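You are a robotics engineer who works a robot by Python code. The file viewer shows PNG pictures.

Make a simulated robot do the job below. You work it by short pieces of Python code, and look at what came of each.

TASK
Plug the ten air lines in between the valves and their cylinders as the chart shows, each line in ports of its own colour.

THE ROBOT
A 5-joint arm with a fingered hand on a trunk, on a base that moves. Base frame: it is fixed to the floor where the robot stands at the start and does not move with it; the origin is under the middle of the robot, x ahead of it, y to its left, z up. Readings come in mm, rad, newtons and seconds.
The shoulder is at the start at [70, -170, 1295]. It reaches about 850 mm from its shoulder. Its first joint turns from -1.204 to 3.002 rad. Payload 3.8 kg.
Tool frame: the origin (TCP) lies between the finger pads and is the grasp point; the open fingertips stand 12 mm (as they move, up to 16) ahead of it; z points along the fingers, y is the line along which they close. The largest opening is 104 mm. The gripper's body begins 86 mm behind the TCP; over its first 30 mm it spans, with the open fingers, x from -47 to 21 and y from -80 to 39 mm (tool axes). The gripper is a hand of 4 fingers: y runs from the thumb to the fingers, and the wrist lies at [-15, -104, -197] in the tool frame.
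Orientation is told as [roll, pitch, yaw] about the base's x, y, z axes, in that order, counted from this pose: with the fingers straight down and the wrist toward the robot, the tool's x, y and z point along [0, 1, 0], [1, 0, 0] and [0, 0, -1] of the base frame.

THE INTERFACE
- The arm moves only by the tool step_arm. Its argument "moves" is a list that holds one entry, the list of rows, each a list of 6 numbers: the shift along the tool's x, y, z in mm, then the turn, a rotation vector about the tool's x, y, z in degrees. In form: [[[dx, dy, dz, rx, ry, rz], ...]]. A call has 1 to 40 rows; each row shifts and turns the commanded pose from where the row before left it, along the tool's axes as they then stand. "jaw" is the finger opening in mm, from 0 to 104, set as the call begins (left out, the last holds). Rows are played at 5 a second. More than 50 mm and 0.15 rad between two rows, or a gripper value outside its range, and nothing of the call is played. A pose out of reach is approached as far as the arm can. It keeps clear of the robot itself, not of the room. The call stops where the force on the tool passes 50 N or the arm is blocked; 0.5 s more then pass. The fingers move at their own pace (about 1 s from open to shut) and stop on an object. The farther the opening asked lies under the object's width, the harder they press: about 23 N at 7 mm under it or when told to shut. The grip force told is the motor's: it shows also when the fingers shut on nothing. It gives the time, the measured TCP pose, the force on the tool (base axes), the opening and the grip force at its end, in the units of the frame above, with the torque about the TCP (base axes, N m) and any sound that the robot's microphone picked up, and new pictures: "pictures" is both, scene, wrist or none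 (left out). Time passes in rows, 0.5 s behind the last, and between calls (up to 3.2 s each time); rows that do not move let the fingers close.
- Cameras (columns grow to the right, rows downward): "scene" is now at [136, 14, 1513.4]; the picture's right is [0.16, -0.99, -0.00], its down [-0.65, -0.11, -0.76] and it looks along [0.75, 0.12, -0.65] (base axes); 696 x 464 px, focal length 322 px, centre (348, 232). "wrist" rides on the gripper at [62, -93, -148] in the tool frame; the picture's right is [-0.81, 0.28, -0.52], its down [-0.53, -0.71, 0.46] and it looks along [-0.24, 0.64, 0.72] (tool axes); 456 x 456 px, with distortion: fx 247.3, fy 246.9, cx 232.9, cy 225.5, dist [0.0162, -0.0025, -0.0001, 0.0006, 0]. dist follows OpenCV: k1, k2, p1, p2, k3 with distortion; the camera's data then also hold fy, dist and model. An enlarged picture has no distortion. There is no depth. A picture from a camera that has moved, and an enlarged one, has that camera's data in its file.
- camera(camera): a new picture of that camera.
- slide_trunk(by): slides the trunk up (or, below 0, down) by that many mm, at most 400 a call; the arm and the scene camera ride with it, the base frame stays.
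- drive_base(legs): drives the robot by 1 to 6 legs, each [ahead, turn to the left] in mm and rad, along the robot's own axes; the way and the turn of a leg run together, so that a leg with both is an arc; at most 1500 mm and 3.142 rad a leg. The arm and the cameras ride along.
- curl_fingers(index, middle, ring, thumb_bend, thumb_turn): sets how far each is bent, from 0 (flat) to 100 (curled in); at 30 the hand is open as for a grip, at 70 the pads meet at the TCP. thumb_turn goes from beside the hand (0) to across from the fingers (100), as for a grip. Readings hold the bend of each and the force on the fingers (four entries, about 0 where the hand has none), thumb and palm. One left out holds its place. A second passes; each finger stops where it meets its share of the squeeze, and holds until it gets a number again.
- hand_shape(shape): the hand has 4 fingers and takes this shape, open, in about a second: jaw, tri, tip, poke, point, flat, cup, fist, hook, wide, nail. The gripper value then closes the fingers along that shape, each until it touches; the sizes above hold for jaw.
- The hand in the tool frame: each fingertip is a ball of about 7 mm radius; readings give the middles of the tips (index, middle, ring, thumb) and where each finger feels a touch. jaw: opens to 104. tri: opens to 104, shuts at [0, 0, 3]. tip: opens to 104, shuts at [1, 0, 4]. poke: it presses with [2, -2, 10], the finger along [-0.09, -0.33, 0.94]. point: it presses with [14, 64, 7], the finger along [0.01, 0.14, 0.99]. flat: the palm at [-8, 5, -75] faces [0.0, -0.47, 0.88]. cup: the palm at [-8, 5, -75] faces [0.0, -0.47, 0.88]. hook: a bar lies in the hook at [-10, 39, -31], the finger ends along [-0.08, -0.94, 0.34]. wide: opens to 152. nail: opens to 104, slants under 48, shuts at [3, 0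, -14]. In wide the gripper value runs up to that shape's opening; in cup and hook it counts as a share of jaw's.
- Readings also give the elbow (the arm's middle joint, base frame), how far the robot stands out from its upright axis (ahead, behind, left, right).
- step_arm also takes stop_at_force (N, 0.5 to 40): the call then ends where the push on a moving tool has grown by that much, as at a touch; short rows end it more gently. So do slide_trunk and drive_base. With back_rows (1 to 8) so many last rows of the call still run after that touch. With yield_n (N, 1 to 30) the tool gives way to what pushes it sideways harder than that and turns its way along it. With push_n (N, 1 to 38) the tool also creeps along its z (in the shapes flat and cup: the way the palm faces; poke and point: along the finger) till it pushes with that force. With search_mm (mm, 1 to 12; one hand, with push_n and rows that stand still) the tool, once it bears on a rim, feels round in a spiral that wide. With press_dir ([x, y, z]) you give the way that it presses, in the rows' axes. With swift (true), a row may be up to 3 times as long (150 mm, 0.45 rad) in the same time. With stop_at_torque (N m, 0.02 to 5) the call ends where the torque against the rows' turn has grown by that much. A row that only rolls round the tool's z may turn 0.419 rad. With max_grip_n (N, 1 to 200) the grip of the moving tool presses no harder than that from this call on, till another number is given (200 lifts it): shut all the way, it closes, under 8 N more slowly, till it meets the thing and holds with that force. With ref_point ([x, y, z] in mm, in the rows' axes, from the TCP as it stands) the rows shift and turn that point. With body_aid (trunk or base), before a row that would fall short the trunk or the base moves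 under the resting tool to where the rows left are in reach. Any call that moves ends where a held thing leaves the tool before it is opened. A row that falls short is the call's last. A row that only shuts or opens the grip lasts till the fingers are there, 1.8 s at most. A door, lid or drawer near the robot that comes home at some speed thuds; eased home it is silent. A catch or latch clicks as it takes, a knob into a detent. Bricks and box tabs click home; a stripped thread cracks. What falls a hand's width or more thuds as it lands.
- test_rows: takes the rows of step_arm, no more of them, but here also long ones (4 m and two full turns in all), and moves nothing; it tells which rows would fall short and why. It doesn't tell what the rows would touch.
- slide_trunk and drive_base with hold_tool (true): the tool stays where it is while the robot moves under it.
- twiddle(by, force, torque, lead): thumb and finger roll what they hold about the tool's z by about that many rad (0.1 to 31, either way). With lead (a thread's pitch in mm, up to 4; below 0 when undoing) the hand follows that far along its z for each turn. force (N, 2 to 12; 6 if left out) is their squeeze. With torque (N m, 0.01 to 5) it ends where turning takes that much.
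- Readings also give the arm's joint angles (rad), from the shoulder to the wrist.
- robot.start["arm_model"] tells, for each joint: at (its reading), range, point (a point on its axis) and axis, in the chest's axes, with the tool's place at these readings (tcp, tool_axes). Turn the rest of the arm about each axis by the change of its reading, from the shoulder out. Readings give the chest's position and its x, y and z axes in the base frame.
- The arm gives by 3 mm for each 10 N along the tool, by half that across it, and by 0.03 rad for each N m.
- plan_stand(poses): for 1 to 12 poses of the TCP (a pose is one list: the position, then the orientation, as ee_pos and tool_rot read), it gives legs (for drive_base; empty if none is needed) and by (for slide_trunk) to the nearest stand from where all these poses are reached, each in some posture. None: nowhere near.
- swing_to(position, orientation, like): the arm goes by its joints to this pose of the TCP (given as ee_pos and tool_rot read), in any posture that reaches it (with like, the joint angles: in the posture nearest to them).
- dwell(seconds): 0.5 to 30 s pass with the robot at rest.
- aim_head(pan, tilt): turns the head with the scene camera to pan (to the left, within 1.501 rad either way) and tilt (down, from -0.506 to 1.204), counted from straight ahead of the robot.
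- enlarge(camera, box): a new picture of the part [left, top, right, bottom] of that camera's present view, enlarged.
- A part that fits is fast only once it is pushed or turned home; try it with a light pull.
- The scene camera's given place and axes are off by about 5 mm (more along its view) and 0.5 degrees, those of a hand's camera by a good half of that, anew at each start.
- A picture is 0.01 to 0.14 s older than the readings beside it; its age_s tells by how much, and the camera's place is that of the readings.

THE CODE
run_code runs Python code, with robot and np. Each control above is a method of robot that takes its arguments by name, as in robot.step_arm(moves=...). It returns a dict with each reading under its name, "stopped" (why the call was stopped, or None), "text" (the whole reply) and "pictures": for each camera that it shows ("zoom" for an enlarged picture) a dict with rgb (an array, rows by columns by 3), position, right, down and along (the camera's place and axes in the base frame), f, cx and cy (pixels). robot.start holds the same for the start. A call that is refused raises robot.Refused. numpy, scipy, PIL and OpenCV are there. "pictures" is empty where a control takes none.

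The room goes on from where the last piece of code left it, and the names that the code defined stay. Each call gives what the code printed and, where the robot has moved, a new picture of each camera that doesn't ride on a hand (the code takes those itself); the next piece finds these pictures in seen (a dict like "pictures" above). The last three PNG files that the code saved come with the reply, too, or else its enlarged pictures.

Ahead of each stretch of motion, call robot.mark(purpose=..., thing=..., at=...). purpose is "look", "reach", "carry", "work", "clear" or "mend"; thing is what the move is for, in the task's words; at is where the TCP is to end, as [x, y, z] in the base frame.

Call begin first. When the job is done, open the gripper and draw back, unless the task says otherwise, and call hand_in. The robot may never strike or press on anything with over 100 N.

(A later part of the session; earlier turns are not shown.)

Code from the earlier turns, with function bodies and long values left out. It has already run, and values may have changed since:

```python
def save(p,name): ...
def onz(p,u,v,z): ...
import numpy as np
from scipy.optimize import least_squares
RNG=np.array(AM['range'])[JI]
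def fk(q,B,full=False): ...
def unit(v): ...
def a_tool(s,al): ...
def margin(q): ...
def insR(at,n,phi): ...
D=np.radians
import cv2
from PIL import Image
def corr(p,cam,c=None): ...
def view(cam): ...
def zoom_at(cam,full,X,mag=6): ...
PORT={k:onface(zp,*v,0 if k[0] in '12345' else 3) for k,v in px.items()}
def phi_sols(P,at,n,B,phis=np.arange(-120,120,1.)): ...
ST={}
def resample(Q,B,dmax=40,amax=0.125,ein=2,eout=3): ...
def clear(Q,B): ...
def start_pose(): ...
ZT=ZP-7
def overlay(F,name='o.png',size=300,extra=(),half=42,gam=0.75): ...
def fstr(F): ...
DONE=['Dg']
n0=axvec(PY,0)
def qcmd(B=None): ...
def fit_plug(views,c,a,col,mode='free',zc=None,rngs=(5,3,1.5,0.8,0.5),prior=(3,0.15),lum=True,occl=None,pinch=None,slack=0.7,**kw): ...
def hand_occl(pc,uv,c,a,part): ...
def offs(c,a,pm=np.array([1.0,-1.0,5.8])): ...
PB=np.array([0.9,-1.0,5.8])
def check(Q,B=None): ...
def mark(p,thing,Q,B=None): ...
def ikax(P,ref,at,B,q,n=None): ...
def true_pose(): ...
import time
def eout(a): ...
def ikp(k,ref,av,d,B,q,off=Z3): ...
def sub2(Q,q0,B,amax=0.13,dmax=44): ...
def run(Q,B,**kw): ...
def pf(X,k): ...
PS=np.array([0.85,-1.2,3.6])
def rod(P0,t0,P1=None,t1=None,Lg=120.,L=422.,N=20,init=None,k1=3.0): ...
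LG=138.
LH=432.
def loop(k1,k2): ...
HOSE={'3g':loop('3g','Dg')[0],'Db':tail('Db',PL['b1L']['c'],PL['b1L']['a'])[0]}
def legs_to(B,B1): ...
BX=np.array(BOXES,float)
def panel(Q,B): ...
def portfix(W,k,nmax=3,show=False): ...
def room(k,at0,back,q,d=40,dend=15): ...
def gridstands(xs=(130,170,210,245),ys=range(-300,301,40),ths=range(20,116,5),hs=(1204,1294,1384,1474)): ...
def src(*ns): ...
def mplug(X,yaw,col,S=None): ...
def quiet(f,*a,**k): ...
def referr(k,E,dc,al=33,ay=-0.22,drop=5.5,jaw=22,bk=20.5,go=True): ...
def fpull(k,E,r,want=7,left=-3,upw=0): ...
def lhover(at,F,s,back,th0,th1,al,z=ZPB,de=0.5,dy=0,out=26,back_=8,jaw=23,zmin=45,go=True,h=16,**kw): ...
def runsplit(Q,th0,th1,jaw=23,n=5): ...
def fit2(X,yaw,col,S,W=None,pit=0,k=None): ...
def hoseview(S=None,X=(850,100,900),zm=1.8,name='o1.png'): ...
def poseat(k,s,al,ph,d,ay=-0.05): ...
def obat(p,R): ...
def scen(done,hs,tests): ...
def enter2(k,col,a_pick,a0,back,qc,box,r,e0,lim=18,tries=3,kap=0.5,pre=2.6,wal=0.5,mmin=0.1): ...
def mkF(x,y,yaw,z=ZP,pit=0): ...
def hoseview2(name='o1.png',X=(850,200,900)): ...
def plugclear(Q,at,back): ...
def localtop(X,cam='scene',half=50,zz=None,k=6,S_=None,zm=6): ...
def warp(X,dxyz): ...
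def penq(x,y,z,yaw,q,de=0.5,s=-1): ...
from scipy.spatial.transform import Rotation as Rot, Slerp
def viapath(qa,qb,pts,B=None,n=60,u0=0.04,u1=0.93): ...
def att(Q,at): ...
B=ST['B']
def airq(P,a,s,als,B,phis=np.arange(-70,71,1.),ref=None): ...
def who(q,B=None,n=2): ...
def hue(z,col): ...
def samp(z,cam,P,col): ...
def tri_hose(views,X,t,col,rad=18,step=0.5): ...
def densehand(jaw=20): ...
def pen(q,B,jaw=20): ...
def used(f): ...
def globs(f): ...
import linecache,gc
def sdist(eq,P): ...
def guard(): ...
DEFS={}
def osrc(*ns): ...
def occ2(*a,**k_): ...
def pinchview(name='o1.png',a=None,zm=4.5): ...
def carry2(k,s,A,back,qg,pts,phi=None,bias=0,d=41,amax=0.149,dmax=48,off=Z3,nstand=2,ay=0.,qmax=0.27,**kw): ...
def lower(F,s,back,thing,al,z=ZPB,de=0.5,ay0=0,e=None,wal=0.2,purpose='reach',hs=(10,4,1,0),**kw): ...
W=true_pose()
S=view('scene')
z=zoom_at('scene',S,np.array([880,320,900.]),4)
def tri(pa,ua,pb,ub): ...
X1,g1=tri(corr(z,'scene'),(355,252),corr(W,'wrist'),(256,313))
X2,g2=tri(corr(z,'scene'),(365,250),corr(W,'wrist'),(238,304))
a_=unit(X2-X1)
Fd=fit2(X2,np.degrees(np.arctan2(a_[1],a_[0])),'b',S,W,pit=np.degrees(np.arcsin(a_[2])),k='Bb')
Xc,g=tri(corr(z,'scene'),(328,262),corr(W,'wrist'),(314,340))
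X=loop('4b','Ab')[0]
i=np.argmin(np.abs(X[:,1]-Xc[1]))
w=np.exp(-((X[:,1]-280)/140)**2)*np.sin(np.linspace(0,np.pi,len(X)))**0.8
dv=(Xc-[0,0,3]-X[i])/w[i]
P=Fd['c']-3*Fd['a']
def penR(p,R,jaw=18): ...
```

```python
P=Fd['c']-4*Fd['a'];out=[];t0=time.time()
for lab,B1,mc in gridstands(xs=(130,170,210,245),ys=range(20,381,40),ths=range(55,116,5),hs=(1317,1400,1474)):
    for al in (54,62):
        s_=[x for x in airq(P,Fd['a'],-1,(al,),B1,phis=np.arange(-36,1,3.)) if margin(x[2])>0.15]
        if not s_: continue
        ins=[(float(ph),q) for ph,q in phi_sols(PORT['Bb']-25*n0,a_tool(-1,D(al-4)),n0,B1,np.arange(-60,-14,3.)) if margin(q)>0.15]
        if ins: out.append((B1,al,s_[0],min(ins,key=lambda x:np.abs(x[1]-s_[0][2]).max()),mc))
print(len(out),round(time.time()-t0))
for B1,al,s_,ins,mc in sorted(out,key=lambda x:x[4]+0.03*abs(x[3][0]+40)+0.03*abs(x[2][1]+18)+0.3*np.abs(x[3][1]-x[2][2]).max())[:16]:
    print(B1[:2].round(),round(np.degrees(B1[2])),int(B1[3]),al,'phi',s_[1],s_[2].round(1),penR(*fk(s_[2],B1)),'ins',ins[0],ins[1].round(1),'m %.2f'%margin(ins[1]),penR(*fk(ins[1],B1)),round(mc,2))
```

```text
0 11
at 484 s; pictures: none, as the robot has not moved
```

```python
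for xy in ((126,2),(210,60),(210,180),(245,280)):
    for t_ in (45,60,75,90,105):
        for h in (1317,1474):
            B1=np.array([xy[0],xy[1],D(t_),h])
            g_=[(int(x[1]),round(float(margin(x[2])),1)) for x in airq(P,Fd['a'],-1,(58,),B1,phis=np.arange(-72,73,3.))]
            f_=[(int(x[1]),round(float(margin(x[2])),1)) for x in airq(P,Fd['a'],1,(55,),B1,phis=np.arange(-72,73,3.))]
            i_=[(int(ph),round(float(margin(q)),1)) for ph,q in phi_sols(PORT['Bb']-25*n0,a_tool(-1,D(52)),n0,B1,np.arange(-72,73,3.))]
            j_=[(int(ph),round(float(margin(q)),1)) for ph,q in phi_sols(PORT['Bb']-25*n0,a_tool(1,D(38)),n0,B1,np.arange(-72,73,3.))]
            print(xy,t_,h,'grasp pen',g_,'fwd',f_,'| ins pen',i_,'fwd',j_)
```

```text
(126, 2) 45 1317 grasp pen [] fwd [] | ins pen [(-27, 0.6)] fwd [(54, 0.4)]
(126, 2) 45 1474 grasp pen [] fwd [] | ins pen [] fwd []
(126, 2) 60 1317 grasp pen [(72, 0.7)] fwd [] | ins pen [(-39, 0.9), (60, 0.5)] fwd [(39, 0.3)]
(126, 2) 60 1474 grasp pen [] fwd [] | ins pen [] fwd []
(126, 2) 75 1317 grasp pen [(54, 0.8)] fwd [] | ins pen [(-57, 0.7), (12, 0.9)] fwd [(24, 0.3)]
(126, 2) 75 1474 grasp pen [] fwd [] | ins pen [] fwd []
(126, 2) 90 1317 grasp pen [(33, 0.7)] fwd [] | ins pen [] fwd [(3, 0.3)]
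(126, 2) 90 1474 grasp pen [] fwd [] | ins pen [(0, 0.5)] fwd []
(126, 2) 105 1317 grasp pen [] fwd [] | ins pen [] fwd []
(126, 2) 105 1474 grasp pen [] fwd [] | ins pen [(-15, 0.4)] fwd []
(210, 60) 45 1317 grasp pen [] fwd [(45, 0.3)] | ins pen [(-30, 0.6)] fwd [(51, 0.3)]
(210, 60) 45 1474 grasp pen [] fwd [] | ins pen [(-24, 0.6)] fwd [(54, 0.3)]
(210, 60) 60 1317 grasp pen [(57, 1.1)] fwd [(30, 0.3)] | ins pen [(-45, 0.6), (-18, 0.0), (24, 0.9)] fwd [(33, 0.2), (69, 0.0)]
(210, 60) 60 1474 grasp pen [] fwd [] | ins pen [(-36, 0.8)] fwd [(39, 0.1)]
(210, 60) 75 1317 grasp pen [(30, 0.7)] fwd [(9, 0.2)] | ins pen [(-69, 0.4)] fwd [(9, 0.1)]
(210, 60) 75 1474 grasp pen [] fwd [] | ins pen [(-54, 0.9), (-6, 0.9)] fwd [(21, 0.0)]
(210, 60) 90 1317 grasp pen [] fwd [(-21, 0.1)] | ins pen [] fwd []
(210, 60) 90 1474 grasp pen [] fwd [] | ins pen [(-24, 0.5)] fwd [(0, 0.0), (72, 0.4)]
(210, 60) 105 1317 grasp pen [] fwd [(-57, 0.2)] | ins pen [] fwd []
(210, 60) 105 1474 grasp pen [] fwd [] | ins pen [(-33, 0.1)] fwd []
(210, 180) 45 1317 grasp pen [(-66, 0.3)] fwd [(33, 0.2)] | ins pen [(-45, 0.6), (51, 1.1)] fwd [(33, 0.3), (63, 0.0)]
(210, 180) 45 1474 grasp pen [] fwd [] | ins pen [(-39, 0.7)] fwd [(42, 0.3)]
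(210, 180) 60 1317 grasp pen [(42, 0.8)] fwd [] | ins pen [(-66, 0.4)] fwd [(15, 0.1)]
(210, 180) 60 1474 grasp pen [] fwd [] | ins pen [(-51, 1.0), (12, 0.9)] fwd [(24, 0.2)]
(210, 180) 75 1317 grasp pen [] fwd [] | ins pen [] fwd []
(210, 180) 75 1474 grasp pen [] fwd [(9, 0.4)] | ins pen [(-69, 0.8), (-24, 0.5)] fwd [(3, 0.1)]
(210, 180) 90 1317 grasp pen [] fwd [(-48, 0.1)] | ins pen [] fwd []
(210, 180) 90 1474 grasp pen [] fwd [] | ins pen [(-39, 0.1)] fwd [(-18, 0.1)]
(210, 180) 105 1317 grasp pen [] fwd [] | ins pen [] fwd []
(210, 180) 105 1474 grasp pen [] fwd [] | ins pen [] fwd []
(245, 280) 45 1317 grasp pen [(60, 0.8)] fwd [] | ins pen [(-60, 0.4), (-30, 0.2), (0, 0.6)] fwd [(21, 0.2)]
(245, 280) 45 1474 grasp pen [] fwd [(27, 0.5)] | ins pen [(-48, 0.9)] fwd [(30, 0.3)]
(245, 280) 60 1317 grasp pen [] fwd [] | ins pen [] fwd []
(245, 280) 60 1474 grasp pen [] fwd [(9, 0.5)] | ins pen [(-60, 0.9), (-21, 0.6)] fwd [(15, 0.0)]
(245, 280) 75 1317 grasp pen [] fwd [] | ins pen [] fwd []
(245, 280) 75 1474 grasp pen [(27, 0.6)] fwd [(-12, 0.5)] | ins pen [(-42, 0.2)] fwd []
(245, 280) 90 1317 grasp pen [] fwd [] | ins pen [] fwd []
(245, 280) 90 1474 grasp pen [(6, 0.4)] fwd [(-30, 0.5)] | ins pen [] fwd [(-30, 0.0)]
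(245, 280) 105 1317 grasp pen [] fwd [] | ins pen [] fwd []
(245, 280) 105 1474 grasp pen [] fwd [(-48, 0.4)] | ins pen [] fwd [(-45, 0.0)]
at 484 s; pictures: none, as the robot has not moved
```

```python
P2=Fd['c']-4*Fd['a']+np.array([0,13,0]);out=[];t0=time.time()
for al in (52,60,68): print(al,[f"{ph}: "+penR(P2-insR(a_tool(-1,D(al)),Fd['a'],D(ph))@PB,insR(a_tool(-1,D(al)),Fd['a'],D(ph)),17) for ph in (-20,-10,0,10,20,30)])
for lab,B1,mc in gridstands(xs=(170,210,245),ys=range(20,381,30),ths=range(60,111,4),hs=(1360,1420,1480)):
    for al in (58,):
        s_=[x for x in airq(P2,Fd['a'],-1,(al,),B1,phis=np.arange(-21,31,3.)) if margin(x[2])>0.12]
        if not s_: continue
        ins=[(float(ph),q) for ph,q in phi_sols(PORT['Bb']-25*n0,a_tool(-1,D(al-4)),n0,B1,np.arange(-54,-8,3.)) if margin(q)>0.1 and np.abs(q-s_[0][2]).max()<1.6]
        if ins: out.append((B1,al,s_[0],min(ins,key=lambda x:np.abs(x[1]-s_[0][2]).max()),mc))
print(len(out),round(time.time()-t0))
for B1,al,s_,ins,mc in sorted(out,key=lambda x:0.5*x[4]+0.02*abs(x[3][0]+40)+0.04*abs(x[2][1]-5)+3*max(0,0.25-margin(x[3][1])))[:14]:
    print(B1[:2].round(),round(np.degrees(B1[2])),int(B1[3]),al,'phi',s_[1],s_[2].round(1),penR(*fk(s_[2],B1)),'ins',ins[0],ins[1].round(1),'m %.2f'%margin(ins[1]),penR(*fk(ins[1],B1)),round(mc,2))
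```

```text
52 ['-20: 4b-18/-3/12', '-10: 4g-12/1/14', '0: 4b-6/8/15', '10: Bg-10/11/13', '20: Bg-16/8/11', '30: Bg-11/2/10']
60 ['-20: 4b-21/6/12', '-10: 4b-16/9/14', '0: 4b-12/10/15', '10: Bg-10/16/13', '20: Bg-15/12/11', '30: Bg-12/7/10']
68 ['-20: 4b-22/11/12', '-10: 4b-18/15/14', '0: 4b-17/16/15', '10: 4b-13/20/13', '20: Bg-14/16/11', '30: Bg-12/12/10']
57 10
[245. 200.] 84 1480 58 phi 18.0 [-0.5  0.8  0.7  0.6  0.6] Bg-13/14/12 ins -42.0 [-0.9  1.1  1.5 -0.7  0.1] m 0.26 4b23/13/96 0.7
[245. 140.] 92 1480 58 phi 12.0 [-0.5  0.9  0.7  0.5  0.7] Bg-11/15/13 ins -39.0 [-1.   1.2  1.5 -0.7  0.3] m 0.19 4b25/14/97 0.9
[245. 170.] 88 1480 58 phi 15.0 [-0.5  0.8  0.7  0.5  0.6] Bg-12/16/13 ins -39.0 [-0.9  1.2  1.5 -0.7  0.2] m 0.21 4b25/17/95 0.81
[245. 110.] 92 1480 58 phi 15.0 [-0.5  0.8  0.7  0.5  0.7] Bg-12/16/13 ins -36.0 [-0.9  1.1  1.5 -0.7  0.3] m 0.28 4b26/13/100 0.98
[245. 140.] 88 1480 58 phi 18.0 [-0.5  0.8  0.7  0.5  0.6] Bg-13/14/12 ins -36.0 [-0.9  1.1  1.5 -0.7  0.2] m 0.29 4b26/15/98 0.87
[245. 170.] 92 1480 58 phi 9.0 [-0.6  0.9  0.7  0.5  0.7] Bg-9/13/14 ins -42.0 [-1.   1.2  1.5 -0.7  0.3] m 0.11 4b24/15/95 0.84
[245. 200.] 88 1480 58 phi 12.0 [-0.6  0.9  0.7  0.6  0.6] Bg-10/15/13 ins -42.0 [-1.   1.2  1.5 -0.7  0.3] m 0.13 4b24/18/93 0.73
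[245. 170.] 84 1480 58 phi 21.0 [-0.5  0.8  0.7  0.5  0.6] Bg-14/13/12 ins -36.0 [-0.8  1.1  1.5 -0.7  0.1] m 0.31 4b26/18/96 0.78
[245. 200.] 80 1480 58 phi 24.0 [-0.4  0.8  0.7  0.6  0.6] Bg-16/10/11 ins -39.0 [-0.8  1.1  1.6 -0.7 -0. ] m 0.36 4b24/14/97 0.67
[245. 230.] 80 1480 58 phi 24.0 [-0.5  0.8  0.7  0.6  0.6] Bg-15/12/11 ins -42.0 [-0.9  1.1  1.6 -0.7  0. ] m 0.28 4b23/16/94 0.7
[245.  80.] 96 1480 58 phi 15.0 [-0.5  0.8  0.6  0.5  0.7] Bg-12/16/13 ins -33.0 [-0.9  1.1  1.4 -0.7  0.4] m 0.23 4b28/16/99 1.13
[245. 170.] 76 1420 58 phi 21.0 [-0.6  1.   1.2  0.3  0.7] Bg-15/12/11 ins -33.0 [-0.9  1.4  1.7 -0.8  0.3] m 0.23 4b27/13/102 0.68
[245. 110.] 96 1480 58 phi 12.0 [-0.5  0.9  0.7  0.5  0.7] Bg-10/15/13 ins -36.0 [-1.   1.2  1.5 -0.7  0.4] m 0.15 4b27/16/97 1.01
[245. 200.] 72 1420 58 phi 24.0 [-0.5  0.9  1.1  0.3  0.7] Bg-15/10/11 ins -33.0 [-0.9  1.3  1.8 -0.7  0.2] m 0.28 4b27/14/101 0.57
at 484 s; pictures: none, as the robot has not moved
```

```python
osrc('base_ok')
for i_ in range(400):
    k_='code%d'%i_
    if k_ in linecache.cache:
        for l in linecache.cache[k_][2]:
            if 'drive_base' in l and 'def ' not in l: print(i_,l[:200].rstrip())
print(ST['r']['stands out'])
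for B1 in (np.array([245,135,D(91),1480]),np.array([235,135,D(91),1480]),np.array([225,135,D(91),1480]),np.array([225,135,D(88),1440]),np.array([210,135,D(88),1440])):
    print(B1.round(2),[(al,[(x[1],x[2].round(2).tolist()) for x in airq(P2,Fd['a'],-1,(al,),B1,phis=np.arange(-21,40,1.))]) for al in (54,62)],[(float(ph),round(float(margin(q)),2)) for ph,q in phi_sols(PORT['Bb']-25*n0,a_tool(-1,D(52)),n0,B1,np.arange(-54,-8,1.))])
```

```text
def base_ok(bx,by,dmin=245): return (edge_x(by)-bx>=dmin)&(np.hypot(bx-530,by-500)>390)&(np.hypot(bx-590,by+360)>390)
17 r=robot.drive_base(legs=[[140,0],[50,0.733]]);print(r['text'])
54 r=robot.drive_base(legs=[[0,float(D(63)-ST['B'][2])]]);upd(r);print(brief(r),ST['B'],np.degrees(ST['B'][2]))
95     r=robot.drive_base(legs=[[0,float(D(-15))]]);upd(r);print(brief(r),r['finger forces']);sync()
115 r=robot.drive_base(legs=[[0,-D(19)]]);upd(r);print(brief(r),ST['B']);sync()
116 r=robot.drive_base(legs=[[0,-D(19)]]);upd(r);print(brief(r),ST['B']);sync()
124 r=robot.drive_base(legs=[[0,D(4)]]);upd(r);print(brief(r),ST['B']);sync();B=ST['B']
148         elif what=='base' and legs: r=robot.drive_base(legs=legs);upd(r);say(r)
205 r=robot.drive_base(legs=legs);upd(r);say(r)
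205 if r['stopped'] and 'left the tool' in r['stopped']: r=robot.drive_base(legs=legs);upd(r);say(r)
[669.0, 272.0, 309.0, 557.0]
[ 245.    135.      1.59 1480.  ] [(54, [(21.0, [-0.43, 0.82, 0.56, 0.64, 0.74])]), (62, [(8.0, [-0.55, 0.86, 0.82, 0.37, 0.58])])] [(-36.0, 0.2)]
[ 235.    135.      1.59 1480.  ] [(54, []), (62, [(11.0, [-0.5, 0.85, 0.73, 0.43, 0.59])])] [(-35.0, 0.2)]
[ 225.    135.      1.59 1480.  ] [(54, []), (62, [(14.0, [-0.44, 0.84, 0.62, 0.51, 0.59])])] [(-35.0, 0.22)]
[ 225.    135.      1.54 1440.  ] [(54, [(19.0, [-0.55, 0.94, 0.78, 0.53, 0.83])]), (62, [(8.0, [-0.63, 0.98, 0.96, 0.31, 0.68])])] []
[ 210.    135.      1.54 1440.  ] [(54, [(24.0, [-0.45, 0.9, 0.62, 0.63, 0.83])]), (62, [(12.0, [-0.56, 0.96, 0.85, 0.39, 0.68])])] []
at 484 s; pictures: none, as the robot has not moved
```

```python
out=[]
for x_ in (215,225,235):
  for y_ in range(40,221,20):
    for t_ in range(80,101,2):
      for h in (1450,1485):
        B1=np.array([x_,y_,D(t_),h])
        for al in (56,61):
            s_=[x for x in airq(P2,Fd['a'],-1,(al,),B1,phis=np.arange(0,25,2.)) if margin(x[2])>0.2]
            if not s_: continue
            at_=a_tool(-1,D(al));ins=[(float(ph),q) for ph,q in phi_sols(PORT['Bb']-25*n0,at_,n0,B1,np.arange(-54,-14,3.)) if np.abs(q-s_[0][2]).max()<1.7]
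            if not ins: continue
            m=min(margin(ikp('Bb',PB,at_,d,B1,ins[0][1])) for d in (45,12))
            if m>0.08: out.append((B1,al,s_[0],ins[0],m))
print(len(out))
for B1,al,s_,ins,m in sorted(out,key=lambda x:0.01*abs(x[3][0]+40)+0.04*abs(x[2][1]-5)+5*max(0,0.2-x[4]))[:12]:
    print(B1[:2].round(),round(np.degrees(B1[2])),int(B1[3]),al,'phi',s_[1],s_[2].round(1),penR(*fk(s_[2],B1)),'ins',ins[0],ins[1].round(1),'m %.2f'%m,penR(*fk(ins[1],B1)))
```

```text
319
[235.  80.] 94 1450 61 phi 8.0 [-0.6  0.9  0.9  0.3  0.7] 4b-9/14/14 ins -39.0 [-0.9  1.2  1.5 -0.8  0.3] m 0.22 4b24/15/92
[235. 100.] 92 1450 61 phi 8.0 [-0.6  1.   0.9  0.3  0.7] 4b-9/14/14 ins -42.0 [-0.9  1.2  1.5 -0.8  0.2] m 0.23 4b22/13/93
[235. 120.] 90 1450 61 phi 8.0 [-0.6  1.   0.9  0.3  0.7] 4b-9/14/14 ins -42.0 [-0.9  1.2  1.6 -0.8  0.2] m 0.24 4b23/15/91
[235. 180.] 86 1450 61 phi 6.0 [-0.7  1.   1.   0.4  0.6] 4b-11/12/14 ins -48.0 [-1.   1.2  1.6 -0.8  0.1] m 0.19 4b20/14/88
[235. 160.] 88 1450 61 phi 6.0 [-0.7  1.   1.   0.3  0.7] 4b-11/12/14 ins -45.0 [-1.   1.2  1.6 -0.8  0.2] m 0.18 4b22/17/88
[235. 160.] 96 1485 61 phi 6.0 [-0.6  0.8  0.6  0.6  0.6] 4b-12/12/15 ins -51.0 [-1.   1.1  1.4 -0.8  0.1] m 0.19 4b18/14/87
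[235. 140.] 98 1485 61 phi 6.0 [-0.6  0.8  0.6  0.6  0.6] 4b-12/12/15 ins -48.0 [-1.   1.1  1.4 -0.7  0.2] m 0.18 4b21/16/87
[235. 120.] 98 1485 61 phi 8.0 [-0.5  0.8  0.6  0.5  0.6] 4b-10/13/14 ins -48.0 [-0.9  1.1  1.4 -0.8  0.1] m 0.23 4b20/13/90
[235. 140.] 96 1485 61 phi 8.0 [-0.5  0.8  0.6  0.5  0.6] 4b-10/13/14 ins -48.0 [-0.9  1.1  1.4 -0.8  0.1] m 0.23 4b20/15/87
[235. 200.] 84 1450 61 phi 8.0 [-0.7  1.   1.   0.4  0.6] 4b-10/13/14 ins -48.0 [-1.   1.2  1.6 -0.8  0.1] m 0.20 4b21/17/86
[225. 100.] 92 1450 61 phi 10.0 [-0.6  0.9  0.8  0.4  0.7] Bg-10/15/13 ins -39.0 [-0.9  1.2  1.5 -0.7  0.3] m 0.23 4b25/17/91
[235.  60.] 96 1450 61 phi 10.0 [-0.6  0.9  0.8  0.3  0.7] Bg-9/14/14 ins -39.0 [-0.9  1.2  1.5 -0.8  0.3] m 0.22 4b24/13/95
at 484 s; pictures: none, as the robot has not moved
```

```python
txt=DEFS['transit'][-1][1].replace('def transit(at,legs,h,F,s,back,al,','def transit2(at,legs,h,qhv,F,').replace(';qhv,A=hoverq(F,s,back,al,B1,de=0.5,dy=dy,z=z)','');exec(txt)
HOSE['1b']=rod(PORT['1b']-36*n0,-n0,Fd['c']-23*Fd['a'],Fd['a'],LG,LH)[0];print(HOSE['1b'][::2].round().tolist())
B1=np.array([230,100,D(92),1450]);legs,_=legs_to(ST['B'],B1);print(legs)
ath=a_tool(-1,D(61));qp=airq(P2,Fd['a'],-1,(61,),B1,phis=np.arange(0,25,2.))[0][2];qhv=ikax(P2+[-5,-10,75],PB,ath,B1,qp,Fd['a']);print(qhv.round(2))
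th='blue line V1–B, cylinder end (pick up again)'
transit2(None,legs,1450,qhv,Fd,th,th,jaw=17,purpose='mend',zmin=110,omin=30,fmin=60,go=False)
```

```text
[[911.0, 199.0, 954.0], [869.0, 192.0, 951.0], [828.0, 182.0, 944.0], [786.0, 178.0, 934.0], [746.0, 191.0, 923.0], [722.0, 225.0, 915.0], [726.0, 267.0, 911.0], [755.0, 299.0, 911.0], [795.0, 313.0, 911.0], [838.0, 315.0, 905.0], [876.0, 316.0, 885.0]]
[[0.0, -0.2676861882079651], [143.46825432826594, 0.0], [0.0, 0.8508672212150172]]
[-1.12  1.45  1.22  0.23  0.94]
waypoint [-0.58  1.36  2.13 -1.24  1.24] [[764.0, 74.0, 977.0], [829.0, -32.0, 1108.0], [723.0, 512.0, 1108.0]] min table/face/hose 109 59 67
rows 21 
 table [106, 106, 107, 109, 112, 114, 116, 119, 118, 116, 115, 113, 112, 111, 110, 110, 110, 109, 109, 109, 109] 
 face [20, 30, 38, 44, 48, 52, 57, 63, 70, 77, 85, 93, 102, 111, 120, 130, 139, 149, 159, 165, 169] 
 plugs [32, 29, 27, 24, 19, 14, 14, 15, 20, 20, 23, 31, 39, 43, 44, 46, 51, 56, 62, 66, 67] 
 elbow 229.0 every row is in reach
at 484 s; pictures: scene
```

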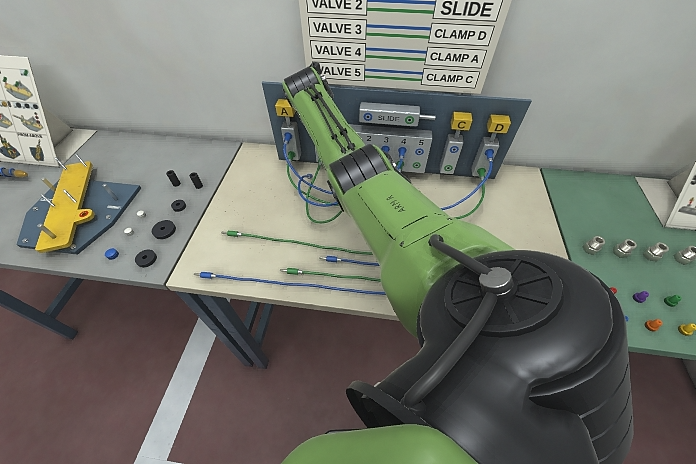

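```python
r=transit2(None,legs,1450,qhv,Fd,th,th,jaw=17,purpose='mend',zmin=110,omin=30,fmin=60)
B=ST['B'];S=view('scene');W=view('wrist');save(W,'w.png')
print([(al,[(x[1],x[2].round(2).tolist()) for x in airq(P2,Fd['a'],-1,(al,),B,phis=np.arange(-21,40,1.))],[(float(ph),round(float(margin(q)),2)) for ph,q in phi_sols(PORT['Bb']-25*n0,a_tool(-1,D(al)),n0,B,np.arange(-60,-8,1.))]) for al in (55,58,61)])
z=zoom_at('scene',S,np.array([870,310,900.]),4);save(z,'o1.png')
```

```text
waypoint [-0.58  1.36  2.13 -1.24  1.24] [[764.0, 74.0, 977.0], [829.0, -32.0, 1108.0], [723.0, 512.0, 1108.0]] min table/face/hose 109 59 67
rows 21 
 table [106, 106, 107, 109, 112, 114, 116, 119, 118, 116, 115, 113, 112, 111, 110, 110, 110, 109, 109, 109, 109] 
 face [20, 30, 38, 44, 48, 52, 57, 63, 70, 77, 85, 93, 102, 111, 120, 130, 139, 149, 159, 165, 169] 
 plugs [32, 29, 27, 24, 19, 14, 14, 15, 20, 20, 23, 31, 39, 43, 44, 46, 51, 56, 62, 66, 67] 
 elbow 229.0 every row is in reach
  t 489.1 F [ 1.  -1.1 -0.8] w 16.3 g 0.0 stop None heard None
  t 491.1 F [-0.2 -0.5  0.4] w 16.3 g 0.1 stop None heard None
  t 495.7 F [-0.1  0.8  0.1] w 16.3 g 0.0 stop None heard None
   sync: meas-cmd [ 0.8 -0.8 -0. ] [ 2. -1. -1.]
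[232.3  98.6] 90.9 1448.2
[(55, [(18.0, [-0.51, 0.92, 0.78, 0.47, 0.81])], [(-34.0, 0.14)]), (58, [(14.0, [-0.55, 0.93, 0.85, 0.38, 0.76])], [(-37.0, 0.2)]), (61, [(10.0, [-0.57, 0.95, 0.91, 0.31, 0.7])], [(-41.0, 0.27)])]
at 496 s; pictures: scene, w.png, o1.png
```

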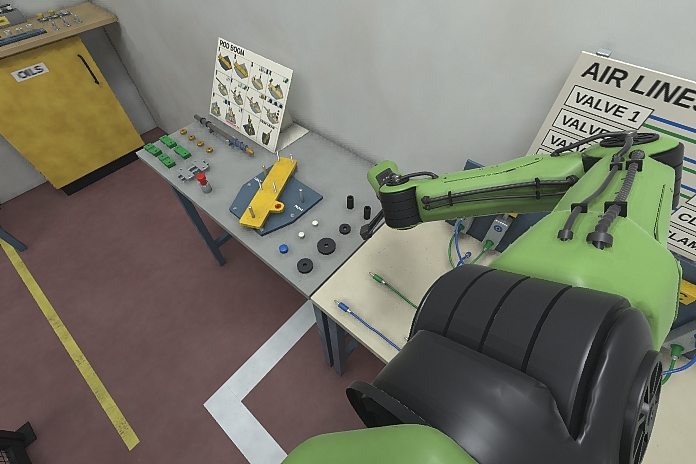

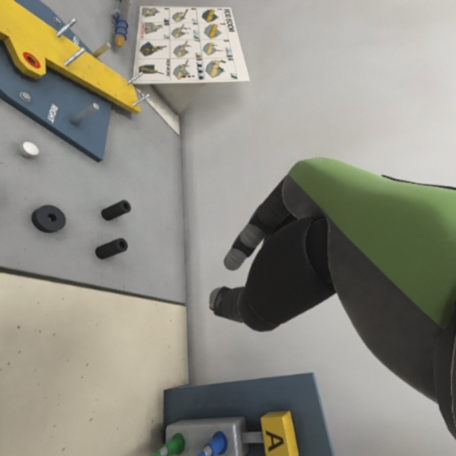

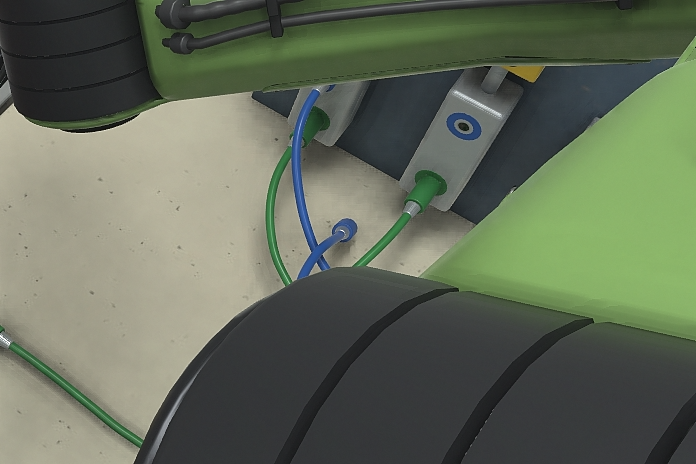

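```python
osrc('clear')
ath=a_tool(-1,D(61));e=np.array([0.5,0.5,0.])
Pg=Fd['c']-4*Fd['a'];qp=airq(Pg+[0,2,0],Fd['a'],-1,(61,),B,phis=np.arange(-10,25,1.))[0][2];p,R=fk(qp,B);eo=R@eout(ath);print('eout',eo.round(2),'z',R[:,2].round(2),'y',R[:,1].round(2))
def ikR(P,R,q,B=None,w=25):
    B=ST['B'] if B is None else B
    return least_squares(lambda x:np.r_[fk(x,B)[0]+fk(x,B)[1]@PB-P,Rot.from_matrix(fk(x,B)[1]@R.T).as_rotvec()*w*0.2,np.clip(0.08-(x-RNG[:,0]),0,None)*300,np.clip(0.08-(RNG[:,1]-x),0,None)*300],q).x
for h_ in (60,40,25,12):
    q=ikR(Pg+[2,3,h_],R,qp);print(h_,q.round(2),np.degrees(Rot.from_matrix(fk(q,B)[1]@R.T).magnitude()).round(1),pen(q,B,17),panel([q],B).round())
```

```text
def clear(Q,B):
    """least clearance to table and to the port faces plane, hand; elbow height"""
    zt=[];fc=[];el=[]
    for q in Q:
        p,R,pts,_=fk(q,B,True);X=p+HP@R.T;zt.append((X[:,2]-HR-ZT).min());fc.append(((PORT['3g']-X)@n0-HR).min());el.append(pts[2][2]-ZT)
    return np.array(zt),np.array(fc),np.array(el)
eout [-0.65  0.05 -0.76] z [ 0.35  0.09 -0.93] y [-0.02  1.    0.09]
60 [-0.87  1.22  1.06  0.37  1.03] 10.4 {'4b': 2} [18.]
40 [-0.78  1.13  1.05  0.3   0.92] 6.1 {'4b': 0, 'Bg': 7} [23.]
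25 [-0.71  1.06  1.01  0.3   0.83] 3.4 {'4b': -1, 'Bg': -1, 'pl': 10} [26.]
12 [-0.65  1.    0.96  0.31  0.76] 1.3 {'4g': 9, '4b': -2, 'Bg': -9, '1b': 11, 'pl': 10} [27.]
at 496 s; pictures: none, as the robot has not moved
```

```python
def armclear(Q,B):
    o=[]
    for q in Q:
        pts=fk(q,B,True)[2];X=np.array([pts[2]*(1-u)+pts[-1]*u for u in np.linspace(0,1,6)]);o.append(int(((PORT['3g']-X)@n0-np.linspace(75,55,6)).min()))
    return o
qh=ikR(Pg+[1,3,22],R,qp)
Qd=viapath(qcmd(),qh,[(800,420,1050),(868,340,985),(888,323,935)],u0=0,u1=0.85);Q=sub2(resample(Qd,B,amax=0.145,ein=2,eout=3),qcmd(),B,amax=0.149,dmax=49);okk=check(Q);print(panel(Q,B).round(),armclear(Q,B),[pen(q,B,17) for q in Q[-6:]],fk(qh,B,True)[2][2].round())
```

```text
rows 18 
 table [238, 234, 218, 202, 186, 169, 150, 126, 107, 94, 86, 83, 83, 86, 85, 62, 45, 36] 
 face [175, 170, 153, 134, 115, 94, 75, 56, 44, 37, 30, 25, 23, 20, 11, 22, 23, 23] 
 plugs [218, 210, 175, 139, 105, 74, 42, 17, 10, 3, -2, -4, -3, 3, 9, 1, 0, -1] 
 elbow 449.0 every row is in reach
[213. 205. 177. 148. 118.  93.  73.  54.  44.  37.  31.  26.  23.  20.  20.  23.  26.  27.] [139, 133, 132, 132, 132, 132, 132, 122, 100, 80, 62, 44, 28, 14, 7, 19, 26, 29] [{'4b': -6, 'pl': 11}, {'4b': 0}, {'4b': 4}, {'4b': -2}, {'4b': -2, 'Bg': 2}, {'4b': -2, 'Bg': -3, 'pl': 10}] [ 696.   88. 1299.]
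at 496 s; pictures: scene
```

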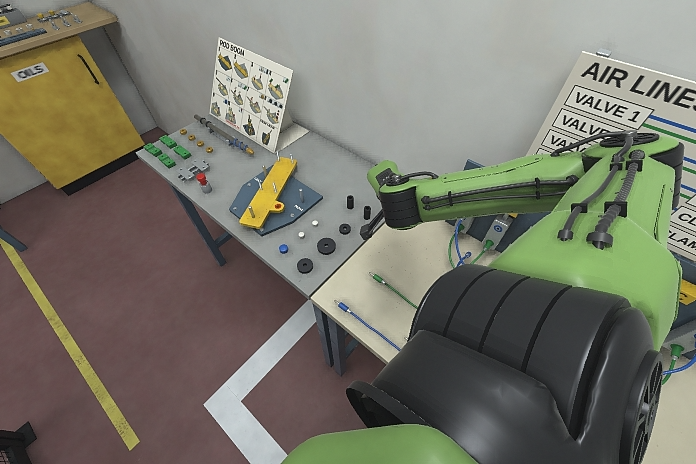

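```python
Qd=viapath(qcmd(),qh,[(775,410,1075),(835,325,1020),(872,310,960),(886,315,920)],u0=0,u1=1.0);Q=sub2(resample(Qd,B,amax=0.145,ein=2,eout=3),qcmd(),B,amax=0.149,dmax=49);okk=check(Q);print(panel(Q,B).round(),armclear(Q,B),[pen(q,B,17) for q in Q[-9:]]);print([who(q,n=1) for q in Q[-9:]])
```

```text
rows 19 
 table [239, 237, 228, 218, 206, 190, 170, 143, 119, 101, 88, 79, 75, 73, 76, 75, 57, 43, 36] 
 face [176, 174, 164, 151, 134, 116, 97, 77, 63, 51, 43, 37, 31, 28, 25, 21, 25, 24, 23] 
 plugs [219, 213, 183, 154, 127, 100, 71, 47, 30, 14, 4, -2, -3, -1, 4, 7, 2, 1, -1] 
 elbow 449.0 every row is in reach
[213. 208. 184. 156. 133. 114.  95.  78.  64.  56.  47.  40.  33.  28.  25.  26.  27.  27.  27.] [139, 133, 132, 132, 132, 132, 133, 135, 132, 111, 91, 71, 53, 36, 21, 15, 23, 27, 29] [{'4b': 1}, {'4b': -4}, {'4b': -6}, {'4b': -4}, {'4b': 1}, {'4b': 4}, {'4b': 0, 'Bg': 5}, {'4b': -1, 'Bg': 0}, {'4b': -2, 'Bg': -3, 'pl': 10}]
[[(3, [862, 360, 969], [863, 363, 954], 1)], [(3, [865, 360, 962], [863, 363, 954], -3)], [(3, [868, 361, 960], [863, 363, 954], -4)], [(3, [869, 360, 961], [863, 363, 954], -2)], [(3, [868, 356, 966], [863, 363, 954], 2)], [(3, [867, 352, 967], [863, 363, 954], 4)], [(3, [870, 353, 950], [863, 363, 954], 0)], [(10, [886, 291, 922], [884, 288, 906], 3)], [(10, [887, 292, 915], [884, 288, 906], -3)]]
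at 496 s; pictures: scene
```

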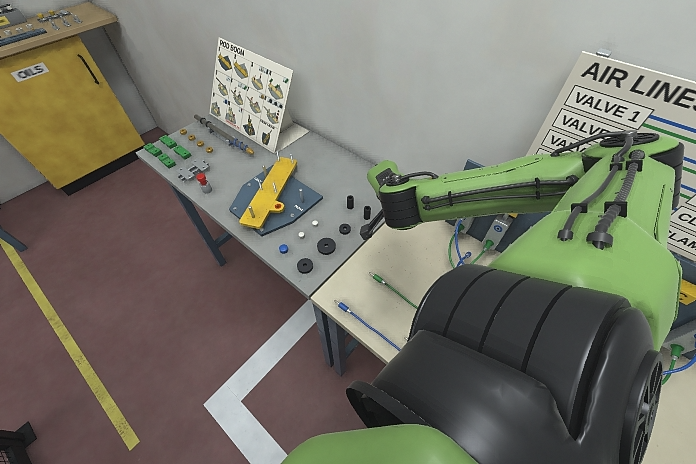

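```python
Qd=viapath(qcmd(),qh,[(775,405,1078),(835,318,1025),(872,303,965),(886,313,922)],u0=0,u1=0.97);Q=sub2(resample(Qd,B,amax=0.145,ein=2,eout=3),qcmd(),B,amax=0.149,dmax=49);okk=quiet(check,Q);print(panel(Q,B).round(),armclear(Q,B),[pen(q,B,17) for q in Q[-10:]])
if okk and panel(Q,B).min()>15 and min(armclear(Q,B))>0:
    mark('mend',th,Q);r=run(Q,B)
    W=true_pose();save(W,'w.png');z=zoom_at('wrist',W,Fd['c'],4);save(z,'o1.png');print(ST['p']+ST['R']@PB,portfix(W,'Bb',show=True))
```

```text
[213. 208. 185. 157. 134. 116.  97.  81.  65.  56.  48.  42.  35.  28.  25.  24.  27.  27.  27.] [138, 133, 132, 132, 132, 132, 133, 136, 137, 115, 95, 76, 57, 40, 24, 12, 22, 26, 29] [{}, {'4b': 4}, {'4b': -1}, {'4b': -2}, {'4b': -1}, {'4b': 1}, {'4b': 8}, {'4b': 1, 'Bg': 5}, {'4b': -1, 'Bg': 0, 'pl': 11}, {'4b': -2, 'Bg': -3, 'pl': 10}]
  t 499.9 F [-0.1 -0.5  0.3] w 16.3 g 0.1 stop None heard None
   portfix [0. 0. 0.] []
[891.449 321.924 895.975] (array([0., 0., 0.]), 0)
at 500 s; pictures: scene, w.png, o1.png
```

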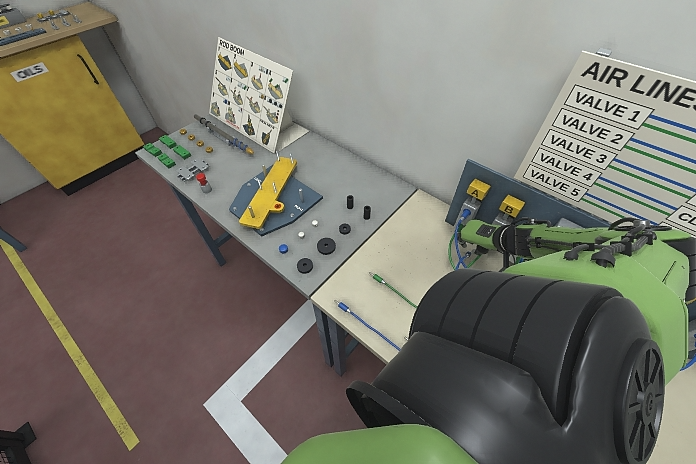

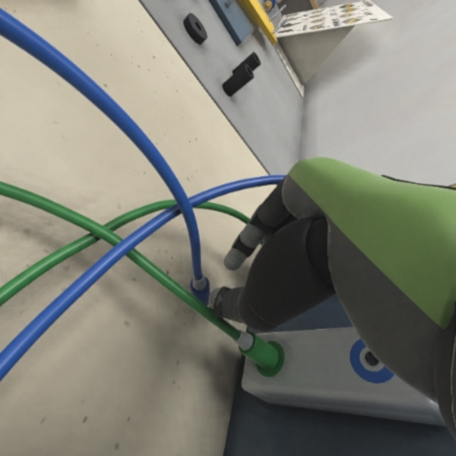

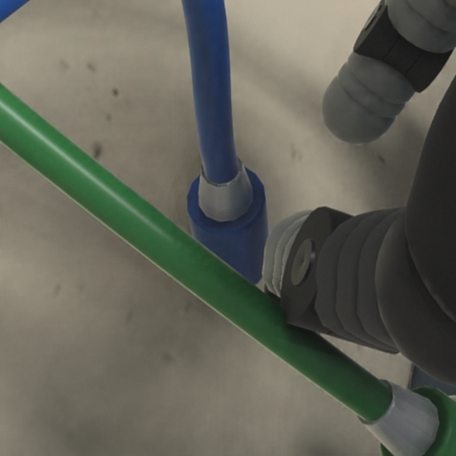

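```python
def airfit(F0,col,W=None,prior=([2.5,2.5,2.5],0.1),rngs=(4,2.5,1.5,1,0.7,0.5),name='o1.png'):
    W=true_pose() if W is None else W;z=zoom_at('wrist',W,F0['c'],4.5)
    G_=fit_plug([('wrist',z)],F0['c'].copy(),F0['a'],col,rngs=rngs,prior=prior,occl=hand_occl);p,R=start_pose();G_['e']=(ST['p']+ST['R']@PB)-(p+R@PB);ct,at_=ST['R'].T@(G_['c']-ST['p']),ST['R'].T@G_['a']
    print(fstr(G_),'moved',(G_['c']-F0['c']).round(1),'tip z %.1f'%(G_['c']+31*G_['a'])[2],'e',G_['e'].round(1),'|',offs(ct,at_),'ay %.1f'%np.degrees(at_[1]));overlay(G_,name,380);G_['ct'],G_['at']=ct,at_;return G_
osrc('offs')
F=airfit(Fd,'b')
```

```text
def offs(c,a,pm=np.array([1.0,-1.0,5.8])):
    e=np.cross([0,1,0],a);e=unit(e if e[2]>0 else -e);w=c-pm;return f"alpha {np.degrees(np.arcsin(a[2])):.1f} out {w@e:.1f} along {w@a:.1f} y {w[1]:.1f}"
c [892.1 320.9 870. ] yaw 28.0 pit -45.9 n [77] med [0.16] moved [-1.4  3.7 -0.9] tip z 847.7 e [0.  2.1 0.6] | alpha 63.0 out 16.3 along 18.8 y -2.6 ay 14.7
at 500 s; pictures: o1.png
```

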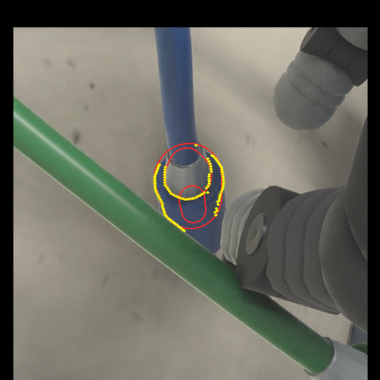

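```python
osrc('hand_occl');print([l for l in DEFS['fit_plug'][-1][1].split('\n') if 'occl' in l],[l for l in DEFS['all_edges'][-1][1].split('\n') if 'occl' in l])
```

```text
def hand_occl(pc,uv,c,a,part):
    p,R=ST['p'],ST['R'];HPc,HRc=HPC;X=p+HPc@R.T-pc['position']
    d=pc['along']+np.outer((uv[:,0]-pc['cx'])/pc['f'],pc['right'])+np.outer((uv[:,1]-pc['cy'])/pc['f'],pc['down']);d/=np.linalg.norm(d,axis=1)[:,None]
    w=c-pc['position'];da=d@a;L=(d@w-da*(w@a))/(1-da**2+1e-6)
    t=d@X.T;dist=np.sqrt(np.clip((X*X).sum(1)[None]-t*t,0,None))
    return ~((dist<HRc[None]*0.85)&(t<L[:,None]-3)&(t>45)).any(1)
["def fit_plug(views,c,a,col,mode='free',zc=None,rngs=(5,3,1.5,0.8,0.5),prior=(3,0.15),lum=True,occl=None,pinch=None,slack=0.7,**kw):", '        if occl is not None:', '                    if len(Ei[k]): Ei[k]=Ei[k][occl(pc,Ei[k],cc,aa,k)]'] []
at 500 s; pictures: none, as the robot has not moved
```

```python
def mkoccl(z,col):
    x=z['rgb'].astype(float);o='g' if col=='b' else 'b';m=(hue(z,o)>(0.06 if o=='g' else 0.12));m=cv2.dilate(m.astype(np.uint8),np.ones((11,11),np.uint8))>0
    def f(pc,uv,c,a,part):
        u=np.clip(np.round(uv).astype(int),0,[m.shape[1]-1,m.shape[0]-1]);return hand_occl(pc,uv,c,a,part)&~m[u[:,1],u[:,0]]
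    return f
def airfit(F0,col,W=None,prior=([2.5,2.5,2.5],0.05),rngs=(4,2.5,1.5,1,0.7,0.5),name='o1.png'):
    W=true_pose() if W is None else W;z=zoom_at('wrist',W,F0['c'],4.5)
    G_=fit_plug([('wrist',z)],F0['c'].copy(),F0['a'],col,rngs=rngs,prior=prior,occl=mkoccl(z,col));p,R=start_pose();G_['e']=(ST['p']+ST['R']@PB)-(p+R@PB);ct,at_=ST['R'].T@(G_['c']-ST['p']),ST['R'].T@G_['a']
    print(fstr(G_),'moved',(G_['c']-F0['c']).round(1),'tip z %.1f'%(G_['c']+31*G_['a'])[2],'e',G_['e'].round(1),'|',offs(ct,at_),'ay %.1f'%np.degrees(at_[1]));overlay(G_,name,380);G_['ct'],G_['at']=ct,at_;return G_
F=airfit(mkF(893.5,317.5,8,z=872,pit=-38),'b',rngs=(2.5,1.5,1,0.7,0.5))
```

```text
c [892.8 316.3 872.6] yaw 6.4 pit -41.1 n [72] med [0.06] moved [-0.7 -1.2  0.6] tip z 852.3 e [0.  2.1 0.6] | alpha 59.0 out 16.4 along 15.9 y -7.0 ay 0.7
at 500 s; pictures: o1.png
```

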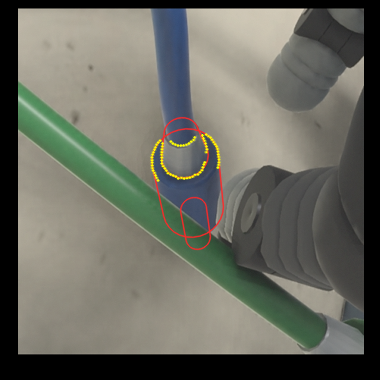

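```python
q0=qcmd();e=F['e'];T=F['c']-4*F['a']-e;ath=a_tool(-1,D(60));Q=[];q=q0
for dy_,h_ in ((2,14),(1.5,7),(3,2),(5.5,0)): q=ikax(T+[0,dy_,h_],PS,ath,B,q,F['a']);Q.append(q)
Q=sub2(Q,q0,B);print(np.array(Q).round(2)[[0,-1]],q0.round(2),panel(Q,B).round(),clear(Q,B)[0].round(),armclear(Q,B))
mark('mend',th,Q);r=run(Q,B);print(r['finger forces'])
F2=airfit(dict(c=F['c']+[0,2,0],a=F['a']),'b',rngs=(3,2,1.5,1,0.7,0.5));W=view('wrist');save(W,'w.png')
```

```text
[[-0.66  1.01  0.96  0.33  0.76]
 [-0.58  0.94  0.87  0.37  0.73]] [-0.7   1.04  0.99  0.3   0.81] [28. 29. 29. 29.] [27. 20. 15. 12.] [31, 33, 34, 34]
  t 501.2 F [1.4 1.7 3.1] w 17.9 g 0.0 stop None heard None
[0.0, 0.0, 0.0, 0.0, 0.0, 0.0]
c [889.9 321.6 872.8] yaw 10.9 pit -39.2 n [72] med [0.07] moved [-2.9  3.3  0.2] tip z 853.2 e [-1.3  3.5  1.5] | alpha 58.6 out 0.3 along 1.1 y -2.0 ay 3.7
at 501 s; pictures: scene, o1.png, w.png
```

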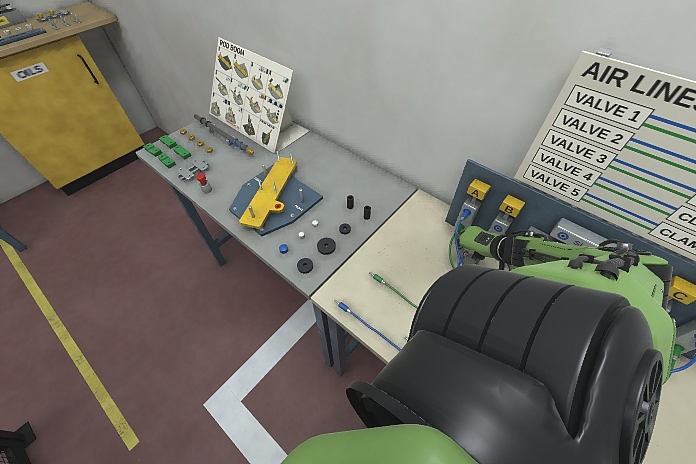

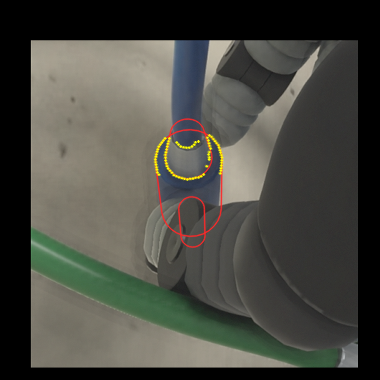

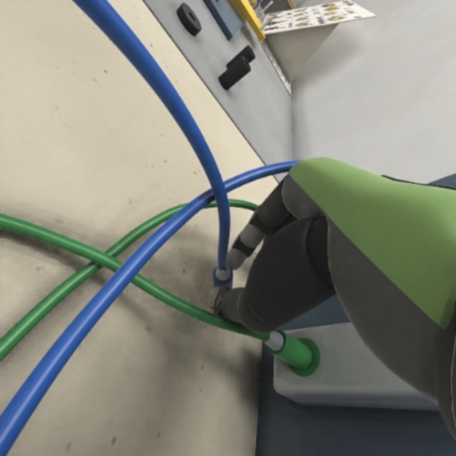

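```python
q0=qcmd();p,R=fk(q0,B);att_=F2['at'];dv=R@(2.1*eout(att_)-1.2*att_);qg=ikR(p+R@PB+dv,R,q0);r=run(np.array([qg]),B)
F3=airfit(F2,'b',rngs=(2,1.5,1,0.7,0.5))
HOSE.pop('1b',None);k='Bb';col='b';s=-1;back=2.5;A=float(np.degrees(np.arcsin(F3['at'][2])));e=np.array([0.,2.1,0.6])
Qc,at=carry2(k,s,A,back,qg,[(885,314,915),(884,300,950)],phi=-41,bias=0,ay=0.02,off=-e,u0=0.1,u1=0.97);room(k,at,back,Qc[-1]);print(armclear(Qc,B),[pen(q,B,12) for q in Qc[2:]],att(Qc[2:],at))
```

```text
t 501.5 F [-0.2  1.8  3.4] w 16.9 g 0.1 stop None heard None
c [890.5 321.3 872.9] yaw 11.3 pit -40.3 n [75] med [0.06] moved [ 0.6 -0.2  0.1] tip z 852.8 e [-1.8  3.7  0.9] | alpha 59.7 out 0.2 along 1.4 y -2.3 ay 3.8
phi -41.0 q [-0.9   1.21  1.62 -0.89  0.21] of [-88.0, -41.0]
rows 10 
 table [25, 34, 45, 55, 65, 75, 86, 93, 93, 96] 
 panel [28, 31, 37, 43, 49, 50, 48, 44, 39, 36] 
 hand [-8, -3, -5, -8, -8, -5, 4, 13, 18, 23] 
 plug [24, 21, 20, 17, 14, 19, 30, 41, 46, 50] 
 pinch [[890, 320, 885], [887, 317, 904], [883, 310, 927], [884, 299, 951], [894, 288, 967]] max dq [0.09 0.08 0.16 0.2  0.17] every row is in reach
(0,0) m 0.26/0.27 miss 0.0 panel 7 ob (33, 24) | (10,0) m 0.51/0.48 miss 0.0 panel 7 ob (30, 11) | (-10,0) m 0.01/0.03 miss 12.4 panel 7 ob (37, 30) | (0,6) m 0.43/0.42 miss 0.0 panel 6 ob (26, 18) | (0,-6) m 0.10/0.13 miss 0.0 panel 6 ob (37, 30)
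[33, 33, 30, 36, 48, 64, 80, 96, 108, 115, 118, 118] [{'4b': -1, 'Bg': -8, 'pl': 11}, {'4b': -5, 'Bg': -2}, {'4b': -9, 'Bg': 4}, {'4b': -11, 'Bg': 8}, {'4b': -9}, {'4b': -5}, {'4b': 3}, {'4b': 11}, {}, {}] [(7, -41, 5), (4, -39, 0), (1, -34, -5), (0, -29, -12), (-1, -22, -17), (0, -16, -23), (0, -10, -29), (2, -4, -34), (3, -1, -39), (3, 0, -40)]
at 502 s; pictures: scene, o1.png
```

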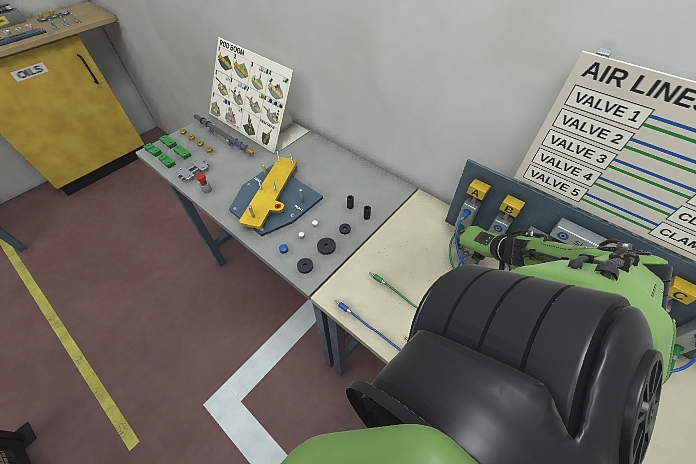

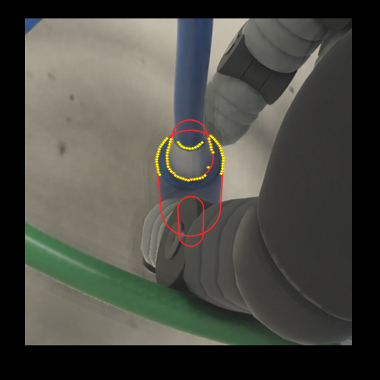

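```python
p0_,R0_=fk(q0,B);p1_,R1_=start_pose();print('cmd before',(p0_+R0_@PB).round(1),'after',(p1_+R1_@PB).round(1),'dv',dv.round(1),'true',(ST['p']+ST['R']@PB).round(1),ST['r']['ee_pos'],ST['r']['clock'])
F3=airfit(F3,'b',rngs=(2,1.5,1,0.7,0.5));print(F2['ct'].round(1),F3['ct'].round(1))
a_=F2['views'][0][1]['rgb'];b_=F3['views'][0][1]['rgb'];Image.fromarray(np.hstack([a_,b_])).save('o1.png')
```

```text
cmd before [892.  319.8 873.5] after [891.4 319.7 873.4] dv [-2.3  0.  -0.8] true [889.6 323.4 874.4] [890.1, 320.6, 879.9] 501.5
c [890.5 321.4 872.9] yaw 11.2 pit -40.4 n [71] med [0.06] moved [-0.  0. -0.] tip z 852.8 e [-1.8  3.7  0.9] | alpha 59.8 out 0.3 along 1.4 y -2.2 ay 3.7
[ 0.6 -3.   7. ] [ 0.5 -3.2  7.3]
at 502 s; pictures: o1.png
```

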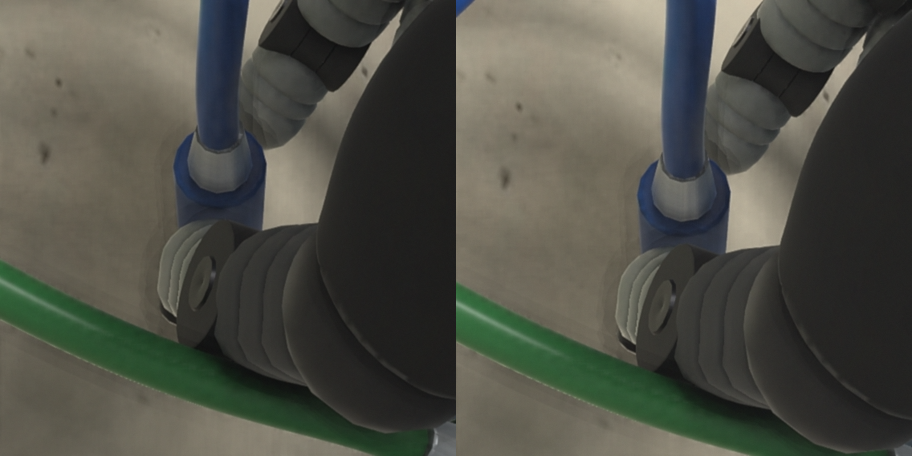

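```python
pg,Rg=fk(qg,B);print((pg+Rg@PB).round(2),(qg-q0).round(4),q0.round(3),qcmd().round(3),r['text'][:260].replace('\n',' | '))
osrc('run','play','qcmd')
```

```text
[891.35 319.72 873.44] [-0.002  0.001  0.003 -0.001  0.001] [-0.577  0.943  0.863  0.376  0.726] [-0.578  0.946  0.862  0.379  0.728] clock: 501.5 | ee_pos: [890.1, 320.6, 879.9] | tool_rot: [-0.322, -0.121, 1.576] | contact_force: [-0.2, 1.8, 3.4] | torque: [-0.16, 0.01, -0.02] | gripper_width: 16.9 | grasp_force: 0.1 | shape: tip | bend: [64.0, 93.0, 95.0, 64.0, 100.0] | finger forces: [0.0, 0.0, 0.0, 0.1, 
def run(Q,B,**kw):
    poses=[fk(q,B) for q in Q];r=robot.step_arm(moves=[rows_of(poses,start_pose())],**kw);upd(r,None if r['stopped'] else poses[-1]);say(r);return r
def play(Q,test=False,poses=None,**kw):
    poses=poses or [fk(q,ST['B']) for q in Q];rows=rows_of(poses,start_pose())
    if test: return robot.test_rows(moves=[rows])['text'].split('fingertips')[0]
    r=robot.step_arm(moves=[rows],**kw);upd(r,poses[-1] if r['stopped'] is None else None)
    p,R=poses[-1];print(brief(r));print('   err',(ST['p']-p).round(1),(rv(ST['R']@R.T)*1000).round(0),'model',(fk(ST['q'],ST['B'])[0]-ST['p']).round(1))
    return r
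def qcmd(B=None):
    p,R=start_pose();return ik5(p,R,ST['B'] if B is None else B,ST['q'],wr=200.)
at 502 s; pictures: none, as the robot has not moved
```

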